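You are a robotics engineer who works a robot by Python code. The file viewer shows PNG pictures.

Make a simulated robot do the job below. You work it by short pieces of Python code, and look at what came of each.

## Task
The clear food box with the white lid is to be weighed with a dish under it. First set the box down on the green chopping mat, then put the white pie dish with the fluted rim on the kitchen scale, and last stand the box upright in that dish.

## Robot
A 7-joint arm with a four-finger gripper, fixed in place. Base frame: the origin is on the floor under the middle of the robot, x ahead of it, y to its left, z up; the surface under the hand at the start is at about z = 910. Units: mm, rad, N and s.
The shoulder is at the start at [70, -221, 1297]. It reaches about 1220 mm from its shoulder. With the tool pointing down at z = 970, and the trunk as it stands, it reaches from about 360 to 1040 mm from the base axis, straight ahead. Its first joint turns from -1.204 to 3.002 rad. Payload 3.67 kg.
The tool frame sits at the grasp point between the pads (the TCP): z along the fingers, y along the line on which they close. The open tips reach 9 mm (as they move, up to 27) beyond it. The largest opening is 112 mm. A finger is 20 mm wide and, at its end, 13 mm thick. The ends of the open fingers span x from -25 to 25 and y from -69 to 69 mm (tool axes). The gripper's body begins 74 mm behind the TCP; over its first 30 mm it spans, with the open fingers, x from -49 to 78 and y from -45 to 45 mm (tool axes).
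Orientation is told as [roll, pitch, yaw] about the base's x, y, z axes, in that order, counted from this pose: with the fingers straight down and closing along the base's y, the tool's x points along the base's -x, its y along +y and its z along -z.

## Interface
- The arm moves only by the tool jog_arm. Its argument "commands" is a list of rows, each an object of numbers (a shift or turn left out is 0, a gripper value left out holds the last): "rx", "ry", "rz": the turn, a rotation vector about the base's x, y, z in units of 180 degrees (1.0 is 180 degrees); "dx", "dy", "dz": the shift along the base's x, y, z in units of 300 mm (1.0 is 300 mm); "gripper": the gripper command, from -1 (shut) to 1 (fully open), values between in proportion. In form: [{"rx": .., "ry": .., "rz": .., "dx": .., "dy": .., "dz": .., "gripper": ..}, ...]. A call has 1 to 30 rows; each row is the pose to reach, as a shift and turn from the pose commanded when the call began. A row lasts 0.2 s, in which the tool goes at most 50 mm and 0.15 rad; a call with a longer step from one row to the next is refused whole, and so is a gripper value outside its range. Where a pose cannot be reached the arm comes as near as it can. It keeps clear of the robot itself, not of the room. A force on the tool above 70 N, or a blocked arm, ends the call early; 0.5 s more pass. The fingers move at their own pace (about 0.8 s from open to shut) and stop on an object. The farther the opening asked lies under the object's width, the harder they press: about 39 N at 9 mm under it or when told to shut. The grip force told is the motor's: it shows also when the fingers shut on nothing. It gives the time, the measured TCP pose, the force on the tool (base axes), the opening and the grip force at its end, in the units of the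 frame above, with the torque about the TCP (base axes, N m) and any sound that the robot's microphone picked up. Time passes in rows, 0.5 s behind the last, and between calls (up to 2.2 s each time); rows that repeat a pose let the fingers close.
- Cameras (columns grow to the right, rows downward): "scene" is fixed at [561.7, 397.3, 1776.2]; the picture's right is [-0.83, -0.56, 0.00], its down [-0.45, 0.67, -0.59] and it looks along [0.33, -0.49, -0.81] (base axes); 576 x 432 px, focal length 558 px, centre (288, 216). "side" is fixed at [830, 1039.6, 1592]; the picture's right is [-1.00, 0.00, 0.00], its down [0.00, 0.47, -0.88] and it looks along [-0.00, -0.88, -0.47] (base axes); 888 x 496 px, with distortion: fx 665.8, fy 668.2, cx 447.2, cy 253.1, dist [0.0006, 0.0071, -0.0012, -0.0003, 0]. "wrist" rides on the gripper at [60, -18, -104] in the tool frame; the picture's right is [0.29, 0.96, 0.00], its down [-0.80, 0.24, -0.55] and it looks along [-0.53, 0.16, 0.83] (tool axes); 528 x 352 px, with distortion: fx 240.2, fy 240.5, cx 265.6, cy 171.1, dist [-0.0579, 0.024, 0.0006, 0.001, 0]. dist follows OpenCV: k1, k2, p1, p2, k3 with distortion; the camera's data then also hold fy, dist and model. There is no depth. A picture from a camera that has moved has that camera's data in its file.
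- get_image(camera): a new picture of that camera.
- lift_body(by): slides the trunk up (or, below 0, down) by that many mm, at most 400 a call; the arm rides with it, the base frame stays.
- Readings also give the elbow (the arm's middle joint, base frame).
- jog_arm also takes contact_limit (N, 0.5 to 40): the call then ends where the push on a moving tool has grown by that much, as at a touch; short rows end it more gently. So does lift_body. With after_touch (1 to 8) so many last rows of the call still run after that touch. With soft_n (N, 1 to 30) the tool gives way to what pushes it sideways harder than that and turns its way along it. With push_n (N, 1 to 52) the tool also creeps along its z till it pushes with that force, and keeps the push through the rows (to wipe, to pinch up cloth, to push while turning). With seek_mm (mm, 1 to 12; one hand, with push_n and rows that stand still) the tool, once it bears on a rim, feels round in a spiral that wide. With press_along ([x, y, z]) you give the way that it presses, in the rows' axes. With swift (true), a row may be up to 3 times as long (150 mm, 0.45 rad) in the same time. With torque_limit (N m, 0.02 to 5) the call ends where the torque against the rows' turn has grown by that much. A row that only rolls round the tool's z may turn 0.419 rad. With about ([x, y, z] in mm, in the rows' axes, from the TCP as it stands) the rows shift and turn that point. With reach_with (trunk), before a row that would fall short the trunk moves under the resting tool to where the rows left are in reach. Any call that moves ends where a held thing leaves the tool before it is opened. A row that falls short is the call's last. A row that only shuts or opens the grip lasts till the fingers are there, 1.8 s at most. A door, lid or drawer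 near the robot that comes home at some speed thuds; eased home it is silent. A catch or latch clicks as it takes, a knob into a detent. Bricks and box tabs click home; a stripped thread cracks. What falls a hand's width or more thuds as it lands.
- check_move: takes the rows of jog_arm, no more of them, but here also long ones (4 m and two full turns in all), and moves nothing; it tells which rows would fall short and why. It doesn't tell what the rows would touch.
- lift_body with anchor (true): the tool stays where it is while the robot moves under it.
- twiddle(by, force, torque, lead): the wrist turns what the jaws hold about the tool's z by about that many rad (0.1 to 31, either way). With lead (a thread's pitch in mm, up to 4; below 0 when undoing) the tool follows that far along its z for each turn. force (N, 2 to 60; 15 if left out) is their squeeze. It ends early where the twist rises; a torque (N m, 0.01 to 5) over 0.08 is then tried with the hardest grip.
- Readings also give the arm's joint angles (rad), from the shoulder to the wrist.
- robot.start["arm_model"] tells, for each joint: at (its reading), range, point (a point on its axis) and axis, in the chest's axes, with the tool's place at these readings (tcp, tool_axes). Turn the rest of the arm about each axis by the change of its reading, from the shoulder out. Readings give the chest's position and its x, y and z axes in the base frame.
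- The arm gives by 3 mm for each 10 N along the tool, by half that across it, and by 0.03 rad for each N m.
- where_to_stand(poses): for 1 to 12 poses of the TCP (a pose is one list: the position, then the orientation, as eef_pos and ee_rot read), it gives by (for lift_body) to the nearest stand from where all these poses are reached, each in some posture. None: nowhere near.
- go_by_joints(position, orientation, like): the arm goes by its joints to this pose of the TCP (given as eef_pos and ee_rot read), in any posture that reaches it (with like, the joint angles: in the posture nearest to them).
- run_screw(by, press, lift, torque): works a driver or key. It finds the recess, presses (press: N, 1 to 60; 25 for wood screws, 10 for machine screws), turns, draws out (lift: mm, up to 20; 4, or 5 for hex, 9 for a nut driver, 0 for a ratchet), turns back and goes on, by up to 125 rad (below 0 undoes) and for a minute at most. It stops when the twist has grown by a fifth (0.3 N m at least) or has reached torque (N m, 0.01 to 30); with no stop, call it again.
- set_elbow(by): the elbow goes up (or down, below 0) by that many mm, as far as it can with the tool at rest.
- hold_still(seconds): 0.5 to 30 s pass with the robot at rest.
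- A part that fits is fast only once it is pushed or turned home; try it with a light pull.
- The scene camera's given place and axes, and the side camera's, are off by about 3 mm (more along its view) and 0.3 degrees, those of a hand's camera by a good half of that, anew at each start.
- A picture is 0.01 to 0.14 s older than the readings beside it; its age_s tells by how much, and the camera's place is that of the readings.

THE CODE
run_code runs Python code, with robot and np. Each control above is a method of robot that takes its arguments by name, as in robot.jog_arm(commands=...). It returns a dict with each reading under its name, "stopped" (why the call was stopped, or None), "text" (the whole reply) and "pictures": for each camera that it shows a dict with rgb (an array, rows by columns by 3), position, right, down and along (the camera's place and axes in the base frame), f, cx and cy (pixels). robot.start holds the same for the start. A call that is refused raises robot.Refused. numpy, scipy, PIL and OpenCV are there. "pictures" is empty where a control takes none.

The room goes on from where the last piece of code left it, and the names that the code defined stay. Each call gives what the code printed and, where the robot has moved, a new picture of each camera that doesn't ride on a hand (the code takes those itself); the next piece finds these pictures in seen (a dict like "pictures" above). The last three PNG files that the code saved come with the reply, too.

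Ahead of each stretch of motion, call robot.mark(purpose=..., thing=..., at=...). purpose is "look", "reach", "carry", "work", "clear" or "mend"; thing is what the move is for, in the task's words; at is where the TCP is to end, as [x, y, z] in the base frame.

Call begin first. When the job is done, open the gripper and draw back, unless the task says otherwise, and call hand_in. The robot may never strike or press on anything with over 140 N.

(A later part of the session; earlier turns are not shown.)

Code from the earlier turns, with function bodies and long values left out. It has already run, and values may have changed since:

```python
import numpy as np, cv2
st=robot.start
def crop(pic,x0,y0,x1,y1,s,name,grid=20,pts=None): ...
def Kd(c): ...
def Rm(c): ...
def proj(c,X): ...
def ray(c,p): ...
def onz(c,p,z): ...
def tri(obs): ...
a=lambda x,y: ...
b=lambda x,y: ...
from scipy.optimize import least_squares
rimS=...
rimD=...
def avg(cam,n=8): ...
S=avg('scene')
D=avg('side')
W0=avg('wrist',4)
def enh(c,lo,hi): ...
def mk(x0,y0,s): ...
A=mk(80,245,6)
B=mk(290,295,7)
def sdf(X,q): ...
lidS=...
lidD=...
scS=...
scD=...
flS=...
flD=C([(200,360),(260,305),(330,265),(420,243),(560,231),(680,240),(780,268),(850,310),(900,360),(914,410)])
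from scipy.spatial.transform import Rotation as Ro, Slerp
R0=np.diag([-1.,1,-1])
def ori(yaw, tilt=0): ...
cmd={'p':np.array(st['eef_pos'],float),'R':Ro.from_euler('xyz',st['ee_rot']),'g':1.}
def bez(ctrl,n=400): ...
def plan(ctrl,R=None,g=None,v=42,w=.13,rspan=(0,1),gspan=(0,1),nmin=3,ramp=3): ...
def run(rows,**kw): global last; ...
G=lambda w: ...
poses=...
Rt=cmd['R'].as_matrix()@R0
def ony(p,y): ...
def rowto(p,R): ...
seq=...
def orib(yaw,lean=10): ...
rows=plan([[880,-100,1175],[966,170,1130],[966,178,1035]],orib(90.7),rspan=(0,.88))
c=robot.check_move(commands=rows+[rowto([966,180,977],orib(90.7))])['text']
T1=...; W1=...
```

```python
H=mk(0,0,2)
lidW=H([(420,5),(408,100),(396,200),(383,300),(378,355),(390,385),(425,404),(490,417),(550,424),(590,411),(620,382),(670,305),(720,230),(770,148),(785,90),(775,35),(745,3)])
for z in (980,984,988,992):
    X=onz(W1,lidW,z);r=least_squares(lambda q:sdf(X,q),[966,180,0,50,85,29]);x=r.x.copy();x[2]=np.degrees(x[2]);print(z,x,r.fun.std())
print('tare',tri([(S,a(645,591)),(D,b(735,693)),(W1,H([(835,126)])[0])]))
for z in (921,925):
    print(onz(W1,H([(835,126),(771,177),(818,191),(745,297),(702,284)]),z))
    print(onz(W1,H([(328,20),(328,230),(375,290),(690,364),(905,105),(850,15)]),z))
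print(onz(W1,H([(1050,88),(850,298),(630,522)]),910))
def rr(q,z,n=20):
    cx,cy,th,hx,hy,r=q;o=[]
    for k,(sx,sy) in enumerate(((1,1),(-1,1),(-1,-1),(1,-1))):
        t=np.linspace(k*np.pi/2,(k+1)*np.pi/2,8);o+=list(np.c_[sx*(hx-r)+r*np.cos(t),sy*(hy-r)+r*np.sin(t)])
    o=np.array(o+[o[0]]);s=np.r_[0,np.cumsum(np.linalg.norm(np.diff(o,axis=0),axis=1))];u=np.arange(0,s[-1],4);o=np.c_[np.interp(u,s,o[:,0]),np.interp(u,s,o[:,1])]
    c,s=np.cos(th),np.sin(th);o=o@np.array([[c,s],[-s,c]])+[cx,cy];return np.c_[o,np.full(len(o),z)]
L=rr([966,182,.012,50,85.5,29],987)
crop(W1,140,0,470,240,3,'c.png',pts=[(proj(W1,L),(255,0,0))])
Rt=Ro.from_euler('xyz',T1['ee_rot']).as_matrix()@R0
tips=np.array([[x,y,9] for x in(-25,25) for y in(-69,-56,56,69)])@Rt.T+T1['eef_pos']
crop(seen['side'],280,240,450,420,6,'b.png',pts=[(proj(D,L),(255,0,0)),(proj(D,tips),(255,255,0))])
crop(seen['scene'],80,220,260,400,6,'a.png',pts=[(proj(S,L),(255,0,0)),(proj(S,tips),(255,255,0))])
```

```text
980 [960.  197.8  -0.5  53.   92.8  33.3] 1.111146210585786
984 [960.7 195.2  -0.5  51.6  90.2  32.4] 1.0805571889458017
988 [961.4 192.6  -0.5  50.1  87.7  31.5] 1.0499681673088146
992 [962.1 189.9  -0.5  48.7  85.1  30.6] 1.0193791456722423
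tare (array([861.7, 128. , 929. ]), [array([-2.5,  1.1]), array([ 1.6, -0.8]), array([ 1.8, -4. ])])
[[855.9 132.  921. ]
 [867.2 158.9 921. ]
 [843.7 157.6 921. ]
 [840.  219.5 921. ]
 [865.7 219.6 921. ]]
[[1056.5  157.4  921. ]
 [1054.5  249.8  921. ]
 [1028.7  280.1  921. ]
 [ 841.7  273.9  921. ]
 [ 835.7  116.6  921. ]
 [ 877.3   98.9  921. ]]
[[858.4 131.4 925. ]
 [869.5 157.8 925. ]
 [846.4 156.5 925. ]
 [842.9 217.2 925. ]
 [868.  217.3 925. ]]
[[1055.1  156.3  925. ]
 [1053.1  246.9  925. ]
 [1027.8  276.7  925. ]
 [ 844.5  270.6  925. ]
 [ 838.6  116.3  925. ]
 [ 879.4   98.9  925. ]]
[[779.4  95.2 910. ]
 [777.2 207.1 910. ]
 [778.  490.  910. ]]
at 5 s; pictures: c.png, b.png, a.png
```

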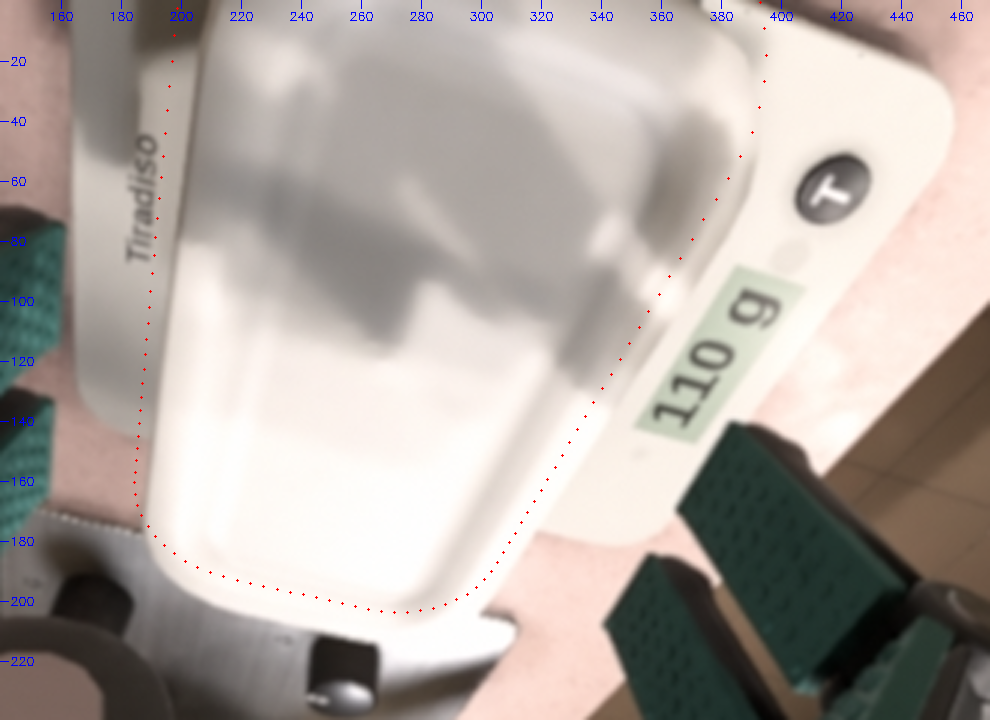

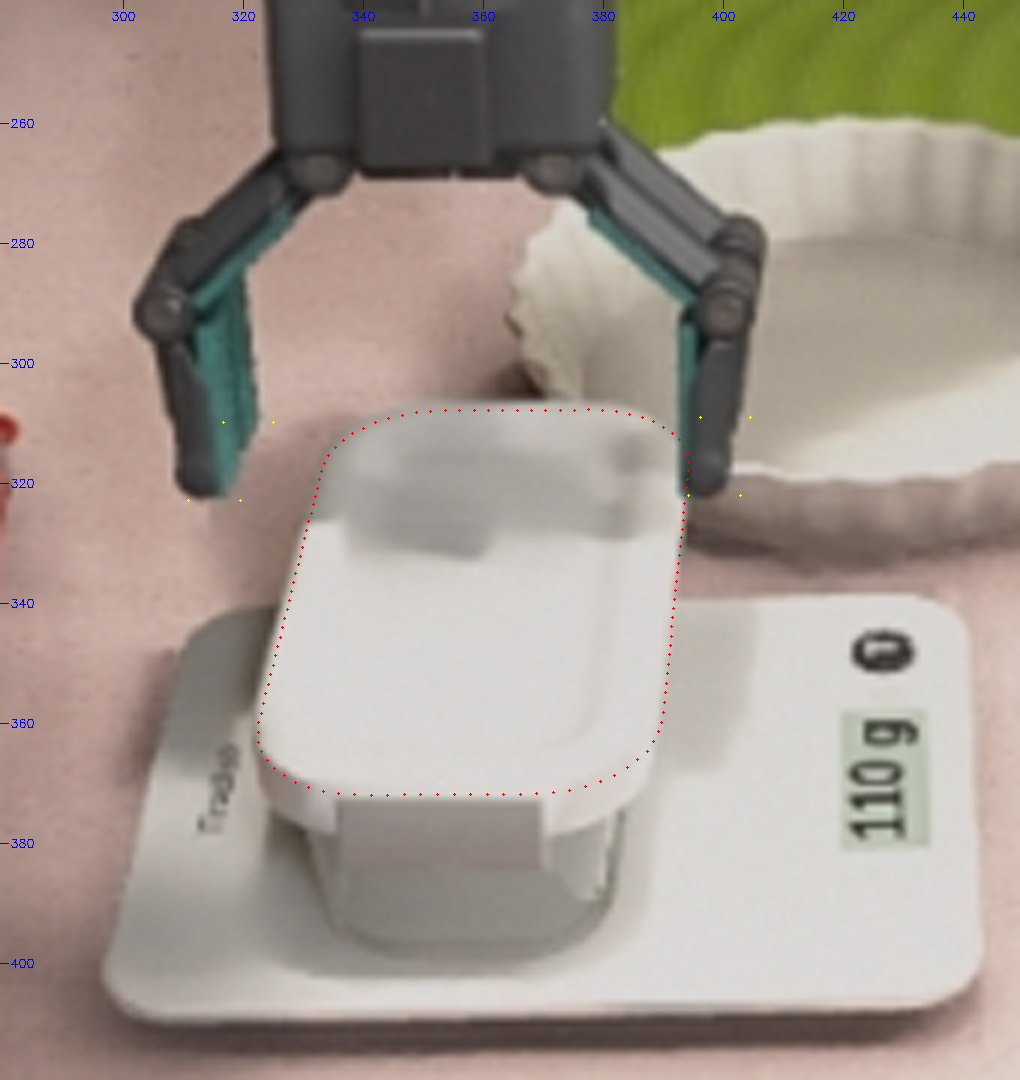

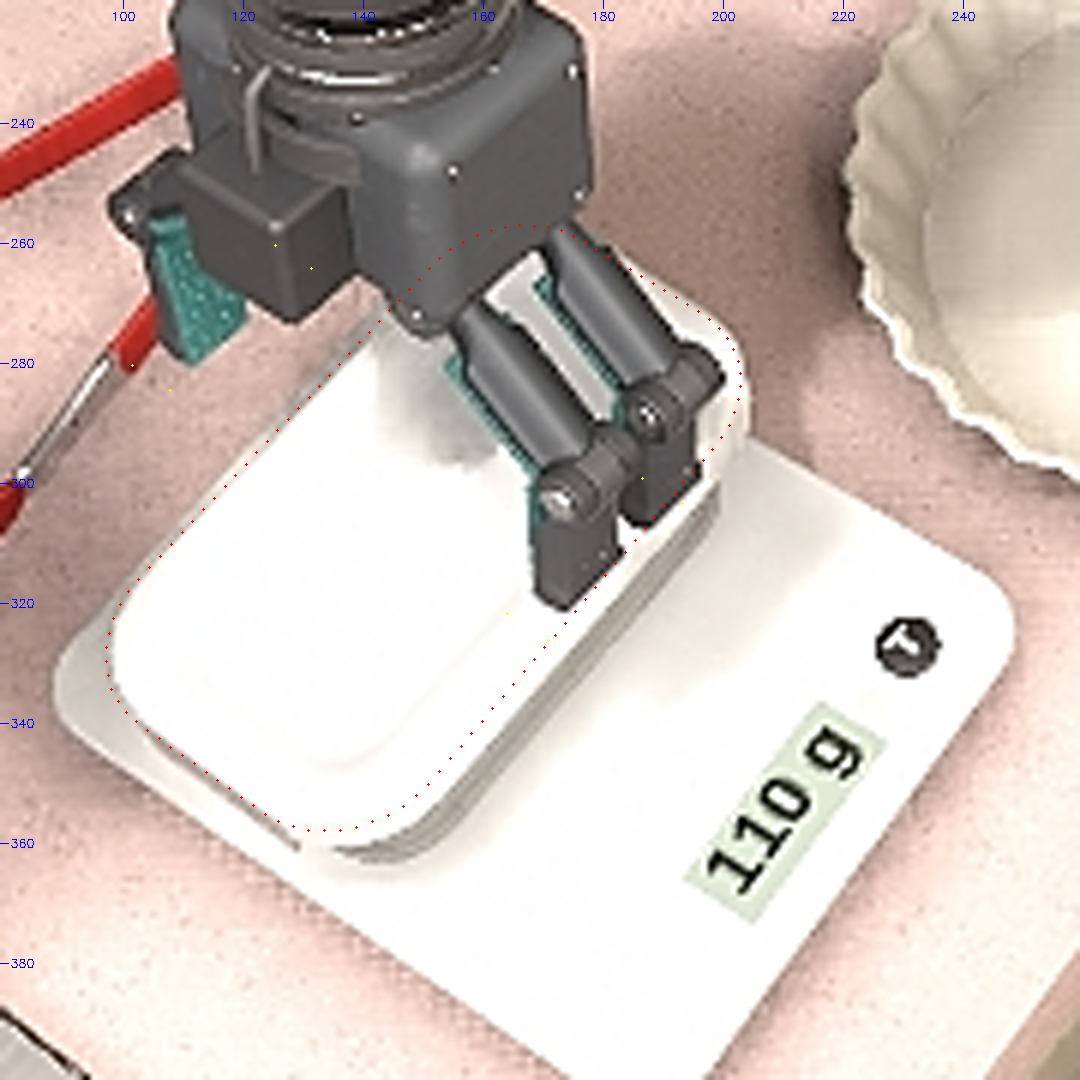

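```python
def adj(c,q):
    o=dict(c);R=Rm(c);o['position']=c['position']+q[:3]@R
    R2=Ro.from_rotvec(np.radians(q[3:6])).as_matrix()@R;o['right'],o['down'],o['along']=R2;return o
cams={'S':(S,0),'D':(D,1),'W0':(W0,2),'W1':(W1,2)}
h=lambda x,y:H([(x,y)])[0]
A1=lambda x,y:A([(x,y)])[0];B1=lambda x,y:B([(x,y)])[0]
pts=[dict(S=A1(908,497),D=B1(960,375),W1=h(835,126)),
 dict(S=A1(821,550),D=B1(911,444),W1=h(771,177)),dict(S=A1(888,592),D=B1(1011,442),W1=h(818,191)),
 dict(S=A1(752,775),D=B1(1016,604),W1=h(745,297)),dict(S=A1(682,729),D=B1(911,607),W1=h(702,284)),
 dict(S=(296,111),D=b(326,87),W0=(260.5,219)),dict(S=(253,174),D=b(327,299)),dict(S=(417,152),D=b(921,54),W0=(285,90)),dict(S=(384,223.5),D=b(998,260),W0=(405,109))]
X0=np.array([tri([(cams[k][0],p) for k,p in o.items()])[0] for o in pts])
tp=lambda x,y,z:np.array([x,y,z])@Rt.T+T1['eef_pos']
E=mk(80,220,6);F=mk(280,240,6)
known=[('S',tp(-25,-56,8),E([(190,366)])[0],1.2),('S',tp(-25,66,8),E([(562,610)])[0],1.5),('D',tp(-25,0,9),F([(455,498)])[0],1.)]
def res(v):
    q=v[:18].reshape(3,6);X=v[18:].reshape(-1,3);cc={k:adj(c,q[i]) for k,(c,i) in cams.items()};r=[]
    for o,x in zip(pts,X):
        for k,p in o.items(): r+=list((proj(cc[k],x)[0]-p)/(.6 if x[1]>0 else 1.))
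    for k,x,p,s in known: r+=list((proj(cc[k],x)[0]-p)/s)
    r+=list((q/np.array([[3,3,5,.3,.3,.3]]*2+[[1.7,1.7,2.5,.2,.2,.2]])).ravel())
    r+=list((X[5:9,2]-X[5:9,2].mean())/.5)+[(X[5:9,2].mean()-912)/3]+list((X[:5,2]-X[:5,2].mean())/.5)
    return np.array(r)
r=least_squares(res,np.r_[np.zeros(18),X0.ravel()]);Q=r.x[:18].reshape(3,6);print(np.round(Q,2).tolist());print(r.x[18:].reshape(-1,3),r.cost)
Sa,Da,W1a,W0a=adj(S,Q[0]),adj(D,Q[1]),adj(W1,Q[2]),adj(W0,Q[2])
def fitrr(obs,q0):
    r=least_squares(lambda q:np.concatenate([sdf(onz(c,p,q[6]),q[:6]) for c,p in obs]),q0);x=r.x.copy();x[2]=np.degrees(x[2]);return x,r.fun.std()
def fitc(obs,q0):
    r=least_squares(lambda q:np.concatenate([np.linalg.norm(onz(c,p,q[3])[:,:2]-q[:2],axis=1)-q[2] for c,p in obs]),q0);return r.x,r.fun.std()
print('lid',fitrr([(Sa,lidS),(Da,lidD),(W1a,lidW)],[966,180,0,50,85,29,988]))
print('scale',fitrr([(Sa,scS),(Da,scD)],[950,180,0,110,85,20,925]))
print('rim',fitc([(Sa,rimS),(Da,rimD)],[870,-40,110,950]),'floor',fitc([(Sa,flS),(Da,flD)],[870,-40,90,915]))
```

```text
[[-1.35, 1.5, -1.53, 0.15, 0.24, 0.08], [0.24, -0.75, 1.23, 0.05, -0.14, 0.16], [-0.36, 0.44, -1.07, 0.04, 0.02, -0.03]]
[[ 860.6  130.9  928.9]
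 [ 871.3  156.9  928.8]
 [ 848.4  155.8  928.7]
 [ 845.8  215.5  929. ]
 [ 869.7  216.   928.7]
 [1065.7 -368.2  910. ]
 [1037.8 -167.7  910. ]
 [ 787.2 -407.8  910. ]
 [ 757.8 -208.1  909.9]] 4.6149414577593895
lid (array([962.6, 189.4,   0.3,  48.8,  84.9,  28.4, 993.8]), np.float64(1.036755241892348))
scale (array([944.1, 189.1,   1.9, 110.3,  85.9,  20.8, 926.3]), np.float64(0.638458397222406))
rim (array([871.8, -33.6, 109.3, 948.9]), np.float64(0.9317219892306168)) floor (array([873.2, -35. ,  88.4, 916.3]), np.float64(0.8210798464784783))
at 5 s; pictures: none, as the robot has not moved
```

```python
robot.mark(purpose='reach',thing='clear food box with the white lid',at=[962.5,188,980])
rows=plan([[962.5,186,1020],[962.5,188,1005],[962.5,188,980]],orib(90.4),v=18,ramp=2)
rows+=[dict(rows[-1]),dict(rows[-1],gripper=G(92.5))]
run(rows)
W2=avg('wrist',2);crop(W2,0,0,528,352,2,'c.png')
```

```text
clock: 6.8
eef_pos: [961.8, 188.5, 980.7]
ee_rot: [0.003, -0.177, 1.571]
ft_force: [-0.1, 1.0, 0.8]
mean force: [-0.6, -0.21, 0.98]
torque: [-0.03, -0.02, -0.02]
gripper_width: 97.2
gripper_force: 15.2
joint angles: [1.752, -0.255, 0.503, 0.642, -0.319, -1.087, -1.094]
elbow: [565.7, -71.8, 1356.6]
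joints allow a turn about the tool's z of: [2.967, -2.094]
trunk travel left (down, up): [-745.0, 95.0]
chest position: [-0.1, -0.2, 1297.5]
chest axes: [[1.0, 0.0, -0.0001], [0.0, 1.0, 0.0001], [0.0001, -0.0001, 1.0]]
stopped None cmd [962.5 188.  980. ]
at 7 s; pictures: scene, side, c.png
```

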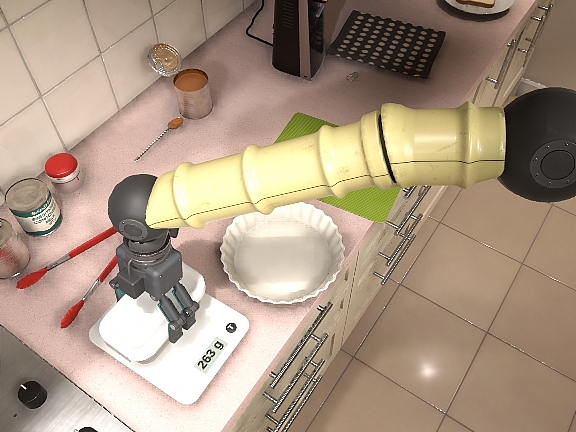

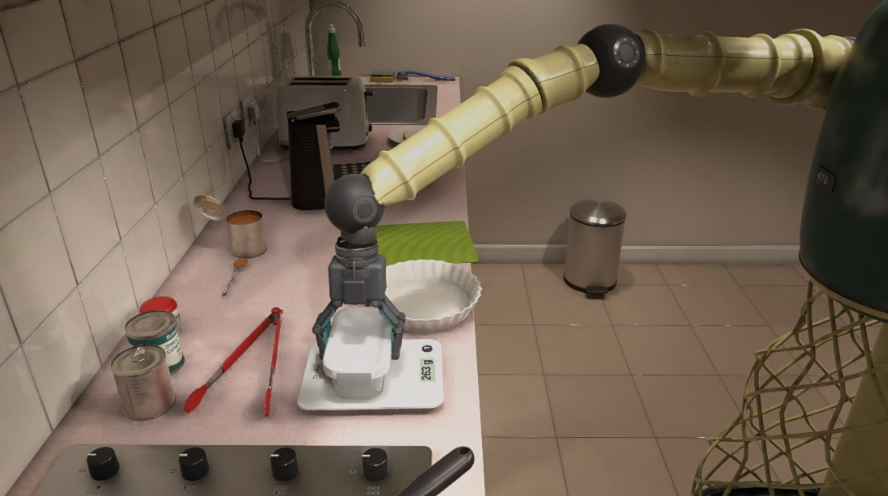

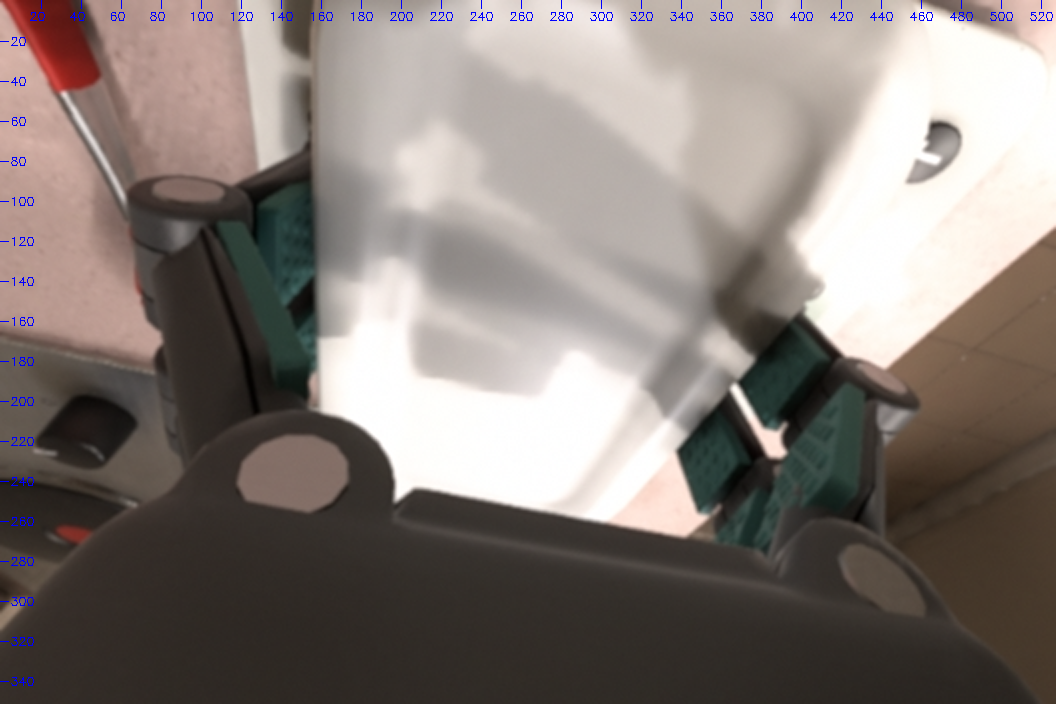

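```python
robot.mark(purpose='carry',thing='clear food box to the green chopping mat',at=[912,-288,965])
rows=plan([[962,188,1070],[960,175,1085],[914,-275,1085],[912,-288,1080],[912,-288,976]],orib(98),v=42,rspan=(.15,.85),ramp=4)
print(np.array([[r['dx'],r['dy'],r['dz']] for r in rows])*300+cmd['p'])
c=robot.check_move(commands=rows)['text'];print(c)
if 'every row' in c:
    r=run(rows)
    if not r['stopped']:
        run(plan([[912,-288,960]],v=3,ramp=.5),contact_limit=3)
    W3=avg('wrist',2);crop(W3,0,0,528,352,2,'c.png')
```

```text
[[ 962.5  188.   985.2]
 [ 962.3  187.2 1000.8]
 [ 961.3  179.3 1025.4]
 [ 958.2  151.4 1048. ]
 [ 954.   112.  1060.7]
 [ 949.7   71.1 1067.7]
 [ 945.4   29.9 1071.9]
 [ 941.   -11.5 1074.3]
 [ 936.7  -53.  1075.2]
 [ 932.4  -94.5 1074.8]
 [ 928.1 -135.9 1073. ]
 [ 923.7 -177.3 1069.1]
 [ 919.5 -218.1 1062. ]
 [ 915.4 -257.  1047.9]
 [ 912.7 -281.8 1022.2]
 [ 912.1 -287.4  996.8]
 [ 912.  -288.   981.2]
 [ 912.  -288.   976. ]]
every row is in reach
clock: 11.4
eef_pos: [911.5, -288.0, 975.3]
ee_rot: [0.002, -0.171, 1.705]
ft_force: [0.1, 0.4, -1.5]
torque: [0.04, -0.02, 0.01]
gripper_width: 97.2
gripper_force: 15.9
joint angles: [1.988, 0.394, 0.405, 1.227, -0.469, -0.908, -1.566]
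elbow: [529.6, -408.2, 1462.9]
joints allow a turn about the tool's z of: [5.411, -1.745]
trunk travel left (down, up): [-745.0, 95.0]
chest position: [0.2, -0.8, 1297.6]
chest axes: [[1.0, 0.0, -0.0004], [0.0, 1.0, 0.0005], [0.0004, -0.0005, 1.0]]
stopped None cmd [ 912. -288.  976.]
clock: 13.1
eef_pos: [910.7, -287.1, 965.0]
ee_rot: [0.005, -0.174, 1.705]
ft_force: [-0.4, 0.0, -1.3]
torque: [0.04, 0.02, 0.03]
gripper_width: 97.2
gripper_force: 15.2
joint angles: [1.974, 0.393, 0.405, 1.225, -0.469, -0.897, -1.569]
elbow: [528.2, -408.8, 1457.2]
joints allow a turn about the tool's z of: [5.411, -1.571]
trunk travel left (down, up): [-746.0, 94.0]
chest position: [0.1, -0.8, 1297.6]
chest axes: [[1.0, 0.0, -0.0003], [0.0, 1.0, 0.0006], [0.0003, -0.0006, 1.0]]
stopped in row 6: the force on the tool changed by as much as was asked; the commanded pose now lies on the row's line, as far along as the tool got
stopped stopped in row 6: the force on the tool changed by as much as was asked; the commanded pose now lies on the row's line, as far along as the tool got cmd [ 910.7 -287.1  965. ]
at 13 s; pictures: scene, side, c.png
```

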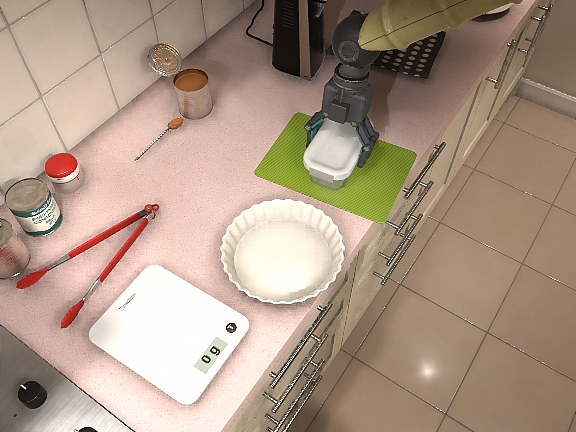

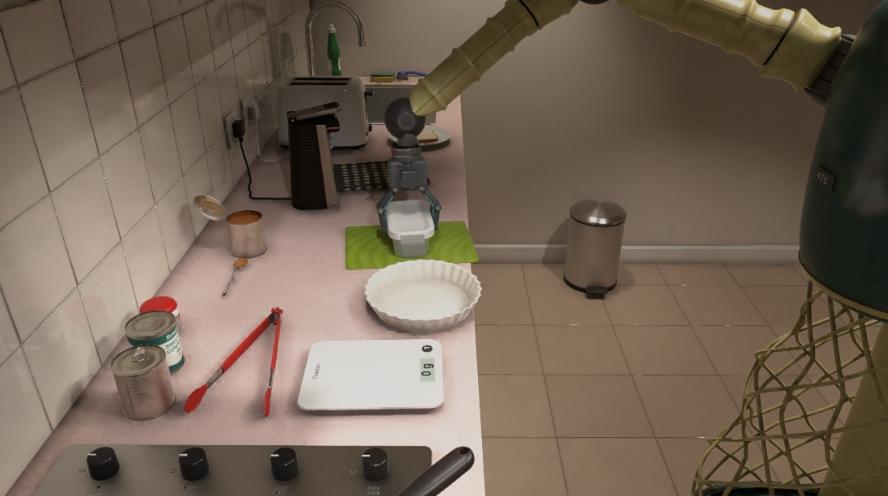

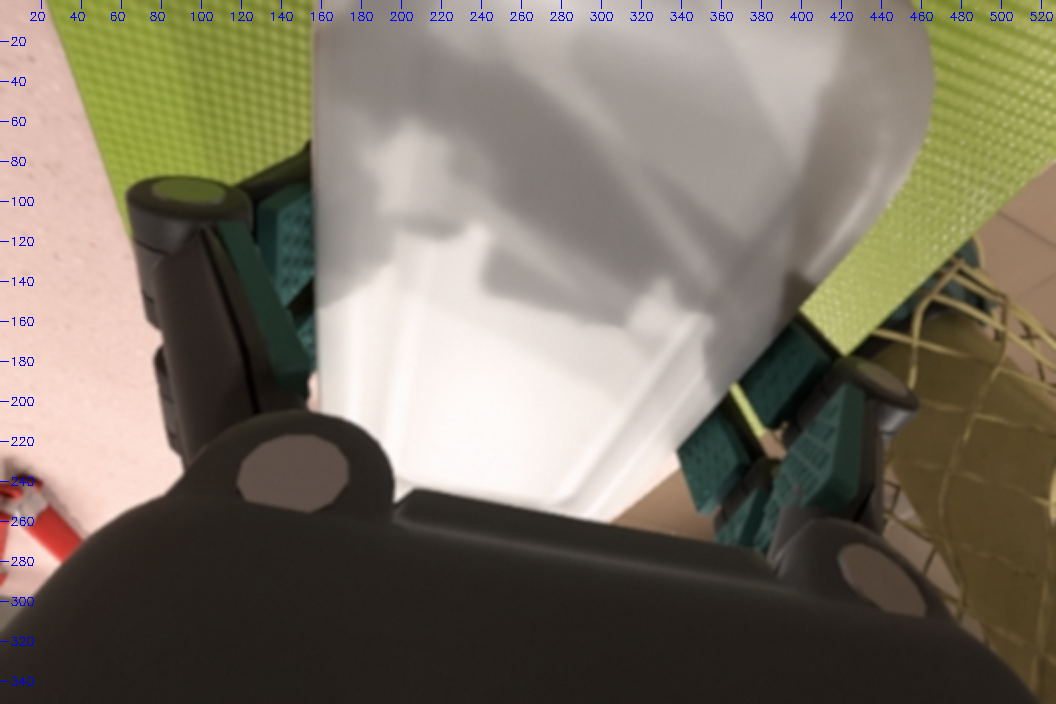

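```python
boxpose=(np.array(last['eef_pos']),list(last['ee_rot']))
S1=avg('scene',6);D1=avg('side',6)
robot.mark(purpose='clear',thing='clear food box on the green chopping mat',at=[911,-288,1010])
rows=[dict(gripper=1.)]+plan([[911,-288,1010]],v=20,ramp=1.5)
run(rows)
zt=lambda t:np.array([np.sin(np.radians(t)),0,-np.cos(np.radians(t))])
gp=np.array([768,-34,946.5]);pre=gp-zt(25)*55
rows=plan([[895,-250,1045],gp-zt(25)*115+[0,-15,0],pre],ori(90,25),g=G(50),rspan=(.1,.85),gspan=(.2,.8))
print(np.array([[r['dx'],r['dy'],r['dz']] for r in rows])*300+cmd['p'])
c=robot.check_move(commands=rows+[rowto(gp,ori(90,25))])['text'];print(c)
if 'every row' in c:
    robot.mark(purpose='reach',thing='white pie dish with the fluted rim',at=gp.tolist())
    T4=run(rows)
    W4=avg('wrist',4);crop(W4,0,0,528,352,2,'c.png')
```

```text
clock: 14.7
eef_pos: [911.6, -288.7, 1009.6]
ee_rot: [0.005, -0.174, 1.705]
ft_force: [-0.6, 0.6, 0.6]
torque: [-0.01, 0.01, -0.04]
gripper_width: 112.1
gripper_force: 0.1
joint angles: [2.035, 0.4, 0.401, 1.241, -0.464, -0.941, -1.562]
elbow: [521.3, -407.9, 1486.2]
joints allow a turn about the tool's z of: [5.411, -1.745]
trunk travel left (down, up): [-746.0, 94.0]
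chest position: [0.1, -0.9, 1297.6]
chest axes: [[1.0, 0.0, -0.0003], [0.0, 1.0, 0.0006], [0.0003, -0.0006, 1.0]]
stopped None cmd [ 911. -288. 1010.]
[[ 908.5 -283.  1013.8]
 [ 898.5 -267.3 1021.5]
 [ 879.3 -240.6 1029. ]
 [ 855.1 -208.6 1034.1]
 [ 830.6 -176.4 1036.5]
 [ 806.2 -144.1 1036.5]
 [ 782.4 -111.5 1033.9]
 [ 760.1  -78.4 1027.4]
 [ 745.1  -50.6 1015.9]
 [ 742.7  -36.5 1002.2]
 [ 744.8  -34.   996.3]]
every row is in reach
clock: 18.8
eef_pos: [746.1, -34.7, 996.7]
ee_rot: [-0.436, -0.002, 1.576]
ft_force: [0.0, -0.8, -0.2]
torque: [0.01, 0.04, 0.02]
gripper_width: 49.6
gripper_force: 0.0
joint angles: [2.265, 0.051, 0.433, 1.958, -1.787, -0.44, 0.302]
elbow: [490.8, -231.9, 1605.2]
joints allow a turn about the tool's z of: [2.967, -1.745]
trunk travel left (down, up): [-746.0, 94.0]
chest position: [-0.2, -1.1, 1297.9]
chest axes: [[1.0, 0.0, -0.0001], [0.0, 1.0, 0.0008], [0.0001, -0.0008, 1.0]]
stopped None cmd [744.8 -34.  996.3]
at 19 s; pictures: scene, side, c.png
```

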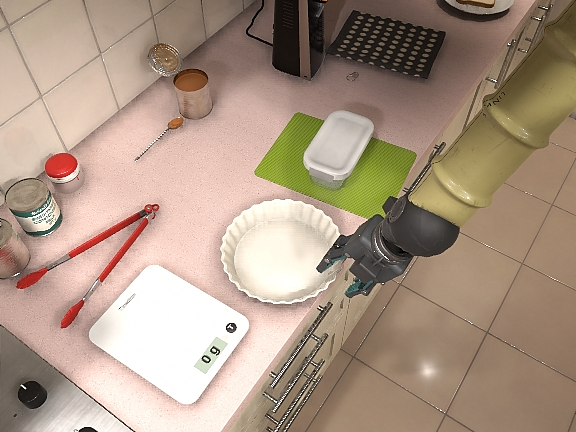

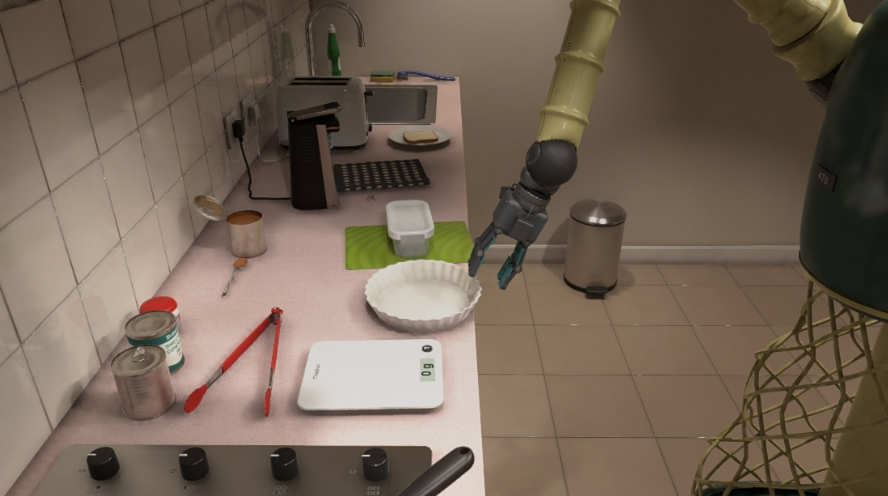

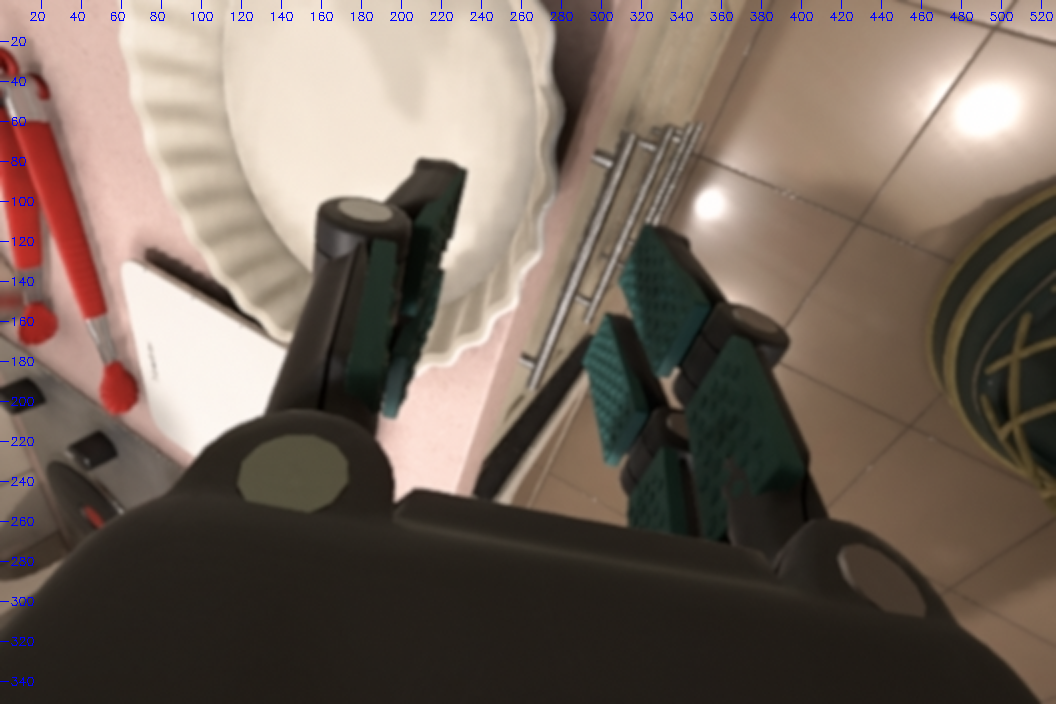

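```python
W4a=adj(W4,Q[2])
rimW=H([(121,15),(127,75),(141,135),(157,188),(180,240),(210,280),(245,315),(430,367),(460,360),(492,335),(520,303),(543,255),(557,190),(563,120),(556,40)])
flW=H([(228,5),(222,70),(229,140),(255,205),(300,262),(455,300),(495,265),(522,215),(535,140),(528,60),(512,5)])
print('rim',fitc([(Sa,rimS),(Da,rimD),(W4a,np.r_[rimW,rimW])],[870,-40,110,950]),'floor',fitc([(Sa,flS),(Da,flD),(W4a,flW)],[870,-40,90,915]))
for z,pp in((946,rimW),(949,rimW),(952,rimW),(913,flW),(916,flW),(919,flW)):
    X=onz(W4a,pp,z);r=least_squares(lambda q:np.hypot(X[:,0]-q[0],X[:,1]-q[1])-q[2],[870,0,100]);print(z,r.x,r.fun.std())
def circ(c,r,z,n=120):
    t=np.linspace(0,2*np.pi,n);return np.c_[c[0]+r*np.cos(t),c[1]+r*np.sin(t),np.full(n,z)]
crop(W4,40,0,340,220,4,'c.png',pts=[(proj(W4a,circ((872,-34),109.3,949)),(255,0,0)),(proj(W4a,circ((872,-34),88.4,916)),(0,0,255))])
crop(S1,210,190,355,315,7,'a.png',pts=[(proj(Sa,circ((872,-34),109.3,949)),(255,0,0)),(proj(Sa,circ((872,-34),88.4,916)),(0,0,255))])
crop(D1,355,250,490,345,8,'b.png',pts=[(proj(Da,circ((872,-34),109.3,949)),(255,0,0)),(proj(Da,circ((872,-34),90,910)),(0,0,255))])
```

```text
rim (array([871.8, -32.3, 109.2, 950. ]), np.float64(1.6297579542936071)) floor (array([873.3, -34.5,  88.2, 917. ]), np.float64(0.9553871078913383))
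946 [876.5 -31.3 112.5] 2.40204297207842
949 [873.4 -32.5 110.4] 2.3551889761827365
952 [870.3 -33.8 108.2] 2.308334980287103
913 [877.1 -33.3  90.1] 1.086988946401215
916 [874.5 -34.3  88.7] 1.069531919254108
919 [871.9 -35.3  87.2] 1.0520748921069953
at 19 s; pictures: c.png, a.png, b.png
```

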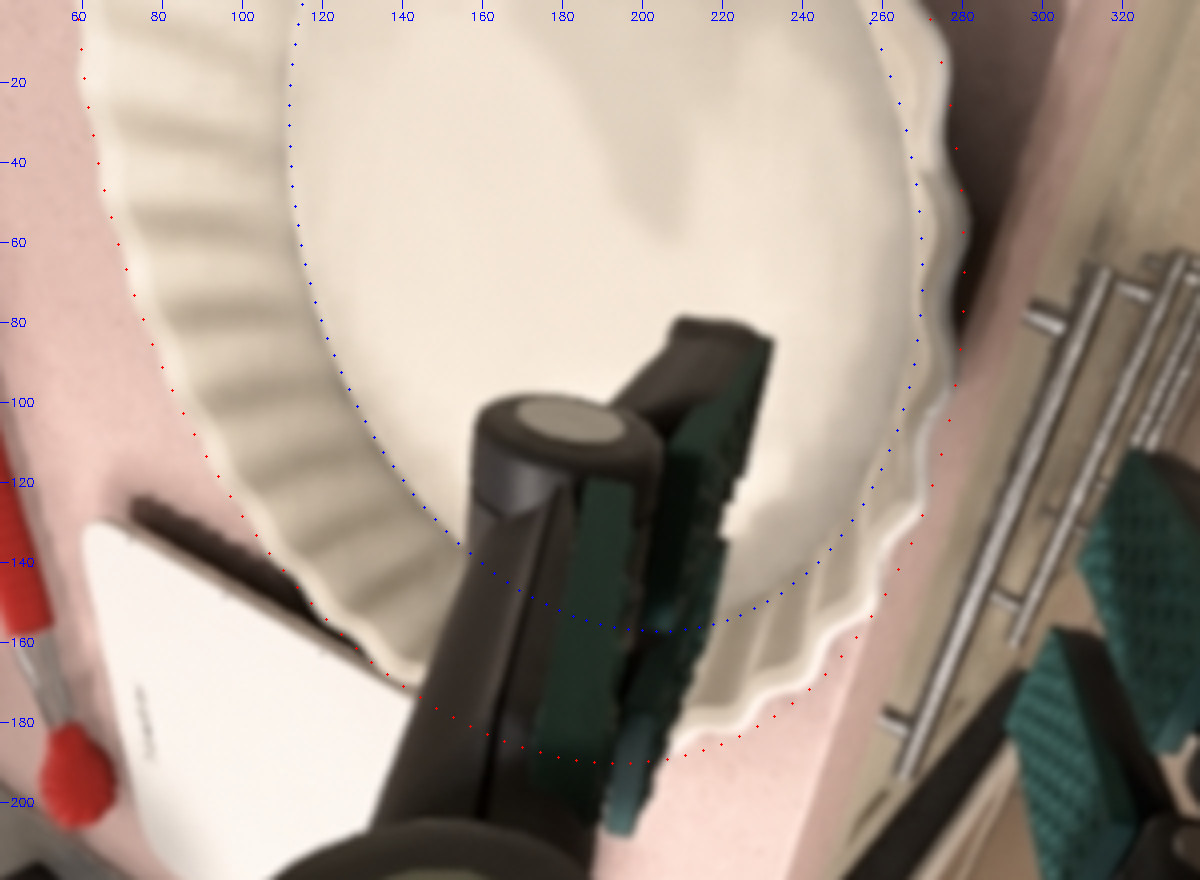

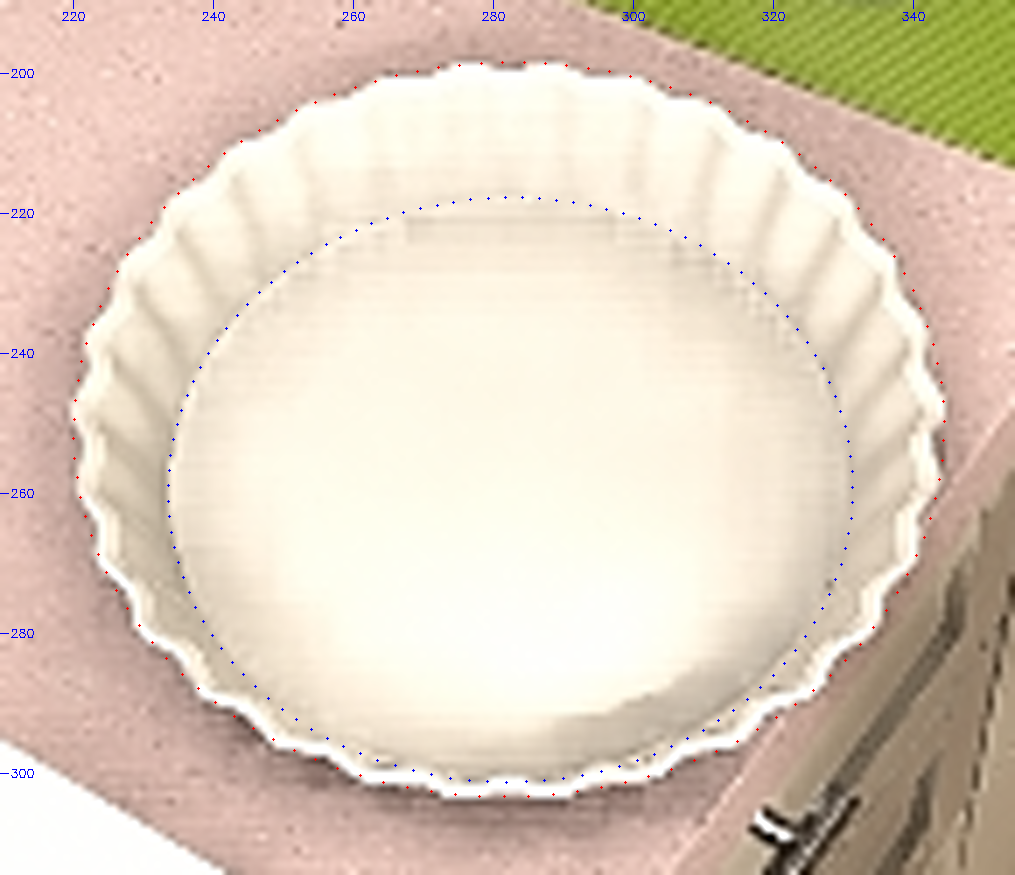

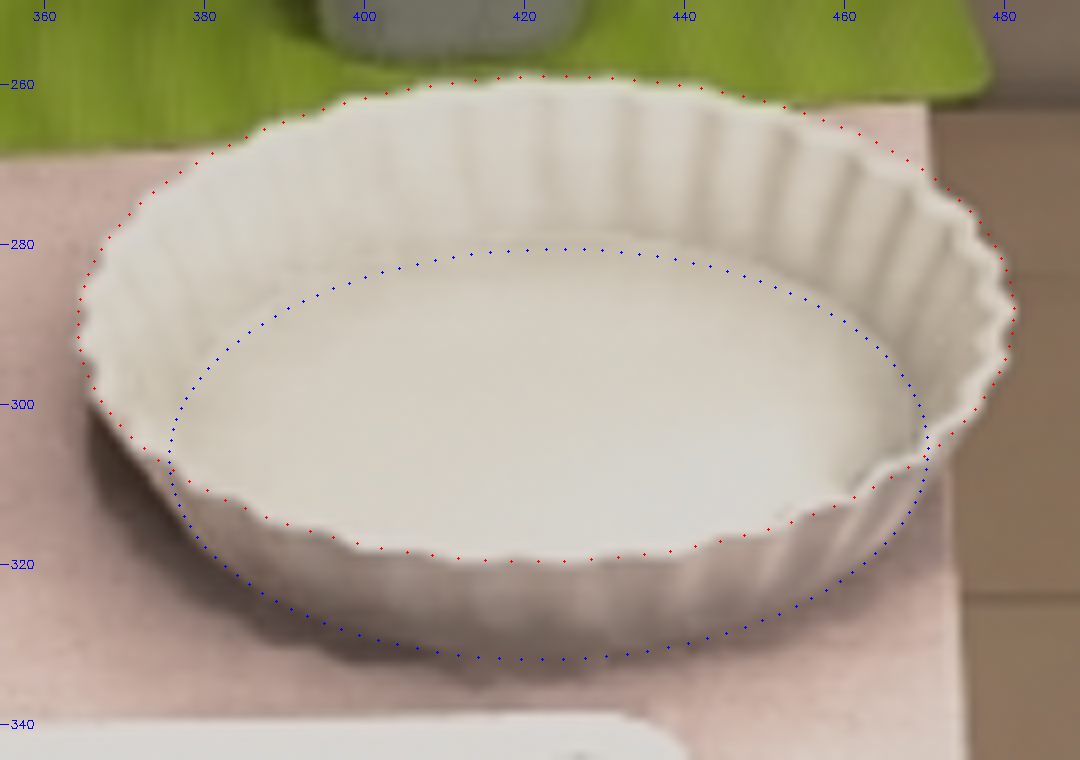

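```python
gp=np.array([768.3,-33.7,947.3])
robot.mark(purpose='reach',thing='white pie dish with the fluted rim',at=gp.tolist())
rows=plan([gp],g=G(32),v=18,ramp=2)
rows+=[dict(rows[-1],gripper=G(20)),dict(rows[-1],gripper=-1.)]
T5=run(rows)
W5=avg('wrist',3);crop(W5,0,0,528,352,2,'c.png')
D5=avg('side',3);crop(D5,355,220,530,345,6,'b.png',pts=[(proj(Da,circ((872,-34),109.3,949)),(255,0,0))])
```

```text
clock: 21.4
eef_pos: [769.2, -34.3, 949.5]
ee_rot: [-0.443, 0.003, 1.572]
ft_force: [0.6, -1.9, 2.3]
mean force: [0.1, -0.4, 1.04]
torque: [-0.06, 0.06, 0.05]
gripper_width: 7.2
gripper_force: 39.0
joint angles: [2.164, 0.038, 0.415, 1.878, -1.876, -0.438, 0.361]
elbow: [518.7, -222.9, 1560.6]
joints allow a turn about the tool's z of: [2.967, -2.094]
trunk travel left (down, up): [-746.0, 94.0]
chest position: [-0.1, -0.3, 1297.9]
chest axes: [[1.0, -0.0001, -0.0002], [0.0001, 1.0, 0.0002], [0.0002, -0.0002, 1.0]]
stopped None cmd [768.3 -33.7 947.3]
at 21 s; pictures: scene, side, c.png, b.png
```

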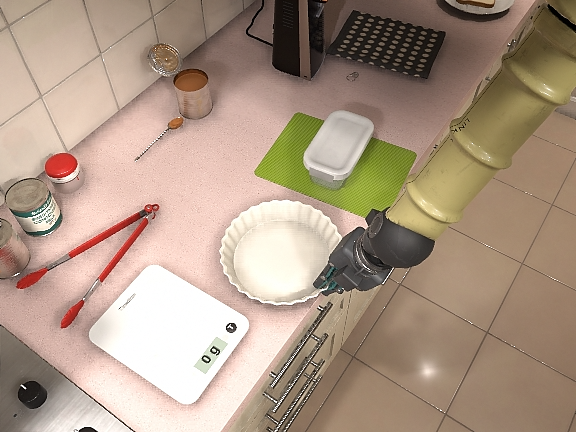

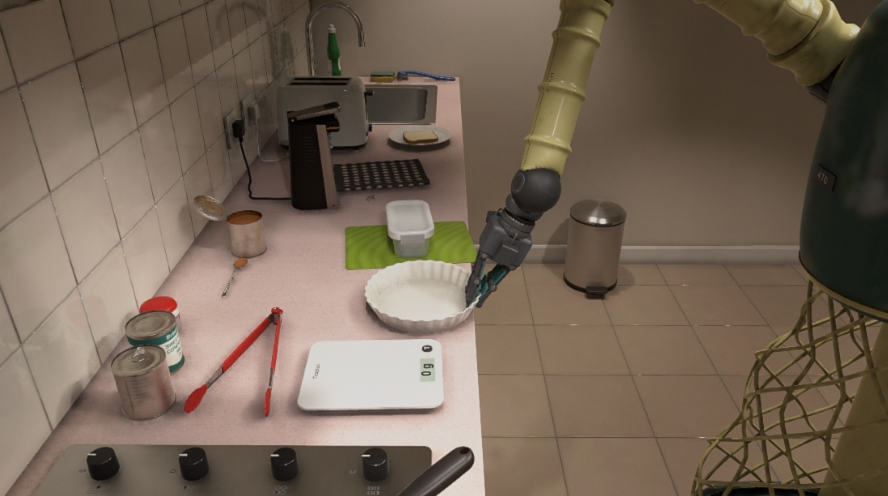

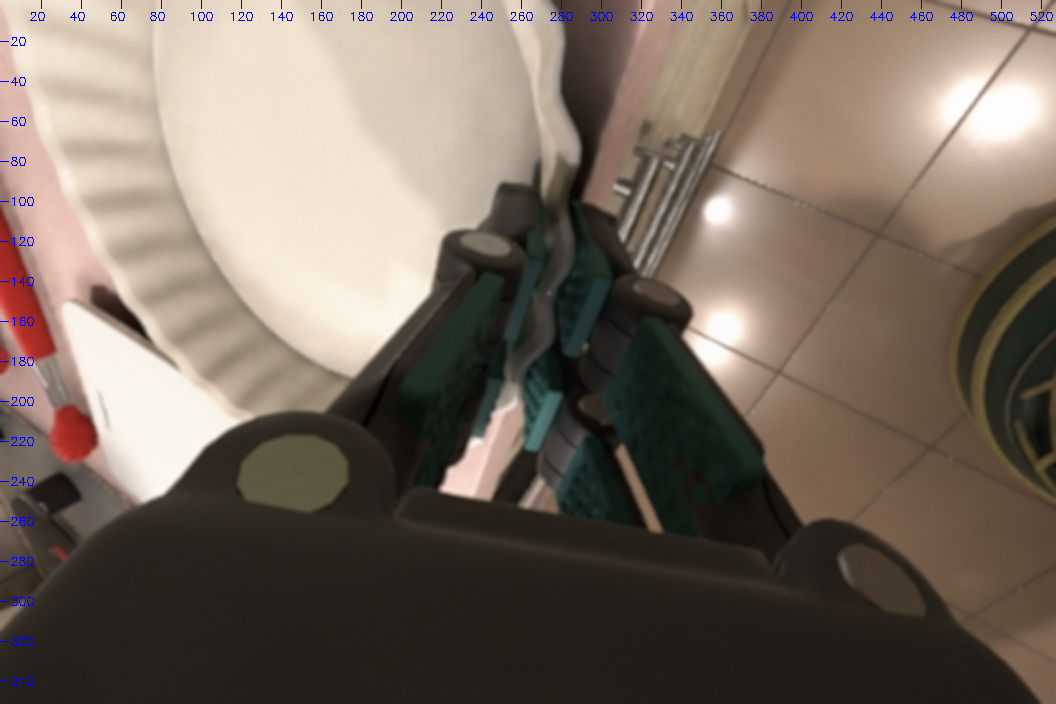

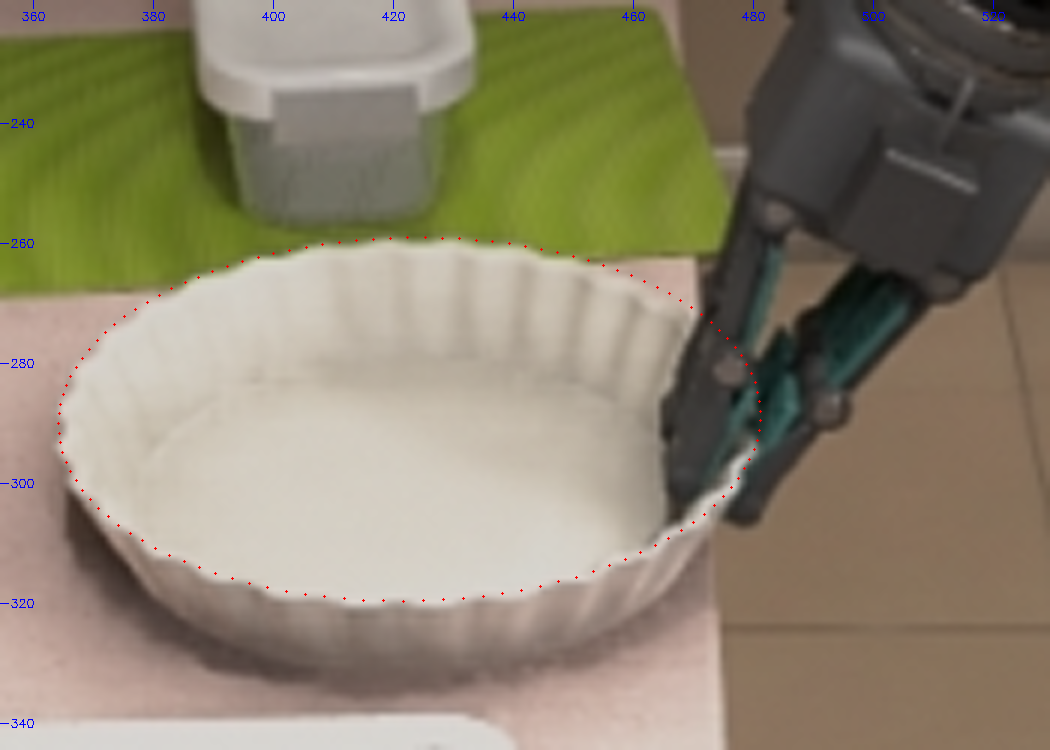

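```python
robot.mark(purpose='carry',thing='white pie dish to the kitchen scale',at=[857,187,965])
T6=run(plan([gp+[0,0,35],gp+[6,14,58]],v=16,ramp=2.5))
W6=avg('wrist',3);crop(W6,0,0,528,352,2,'c.png')
off=np.array(T6['eef_pos'])-T5['eef_pos']
D6=avg('side',3);S6=avg('scene',3)
crop(D6,345,200,520,345,6,'b.png',pts=[(proj(Da,circ((873,-32),109.3,949)+off),(255,0,0))])
crop(S6,190,170,355,325,6,'a.png',pts=[(proj(Sa,circ((873,-32),109.3,949)+off),(255,0,0))])
```

```text
clock: 23.3
eef_pos: [774.9, -19.1, 1004.0]
ee_rot: [-0.433, 0.001, 1.575]
ft_force: [-0.4, -0.1, -6.3]
torque: [-0.05, 0.69, -0.01]
gripper_width: 7.5
gripper_force: 38.8
joint angles: [2.258, 0.026, 0.435, 1.88, -1.637, -0.426, 0.161]
elbow: [491.8, -219.1, 1603.3]
joints allow a turn about the tool's z of: [2.967, -3.142]
trunk travel left (down, up): [-746.0, 94.0]
chest position: [0.4, -0.2, 1297.5]
chest axes: [[1.0, 0.0, -0.0006], [0.0, 1.0, 0.0], [0.0006, 0.0, 1.0]]
stopped None cmd [ 774.3  -19.7 1005.3]
at 23 s; pictures: scene, side, c.png, b.png, a.png
```

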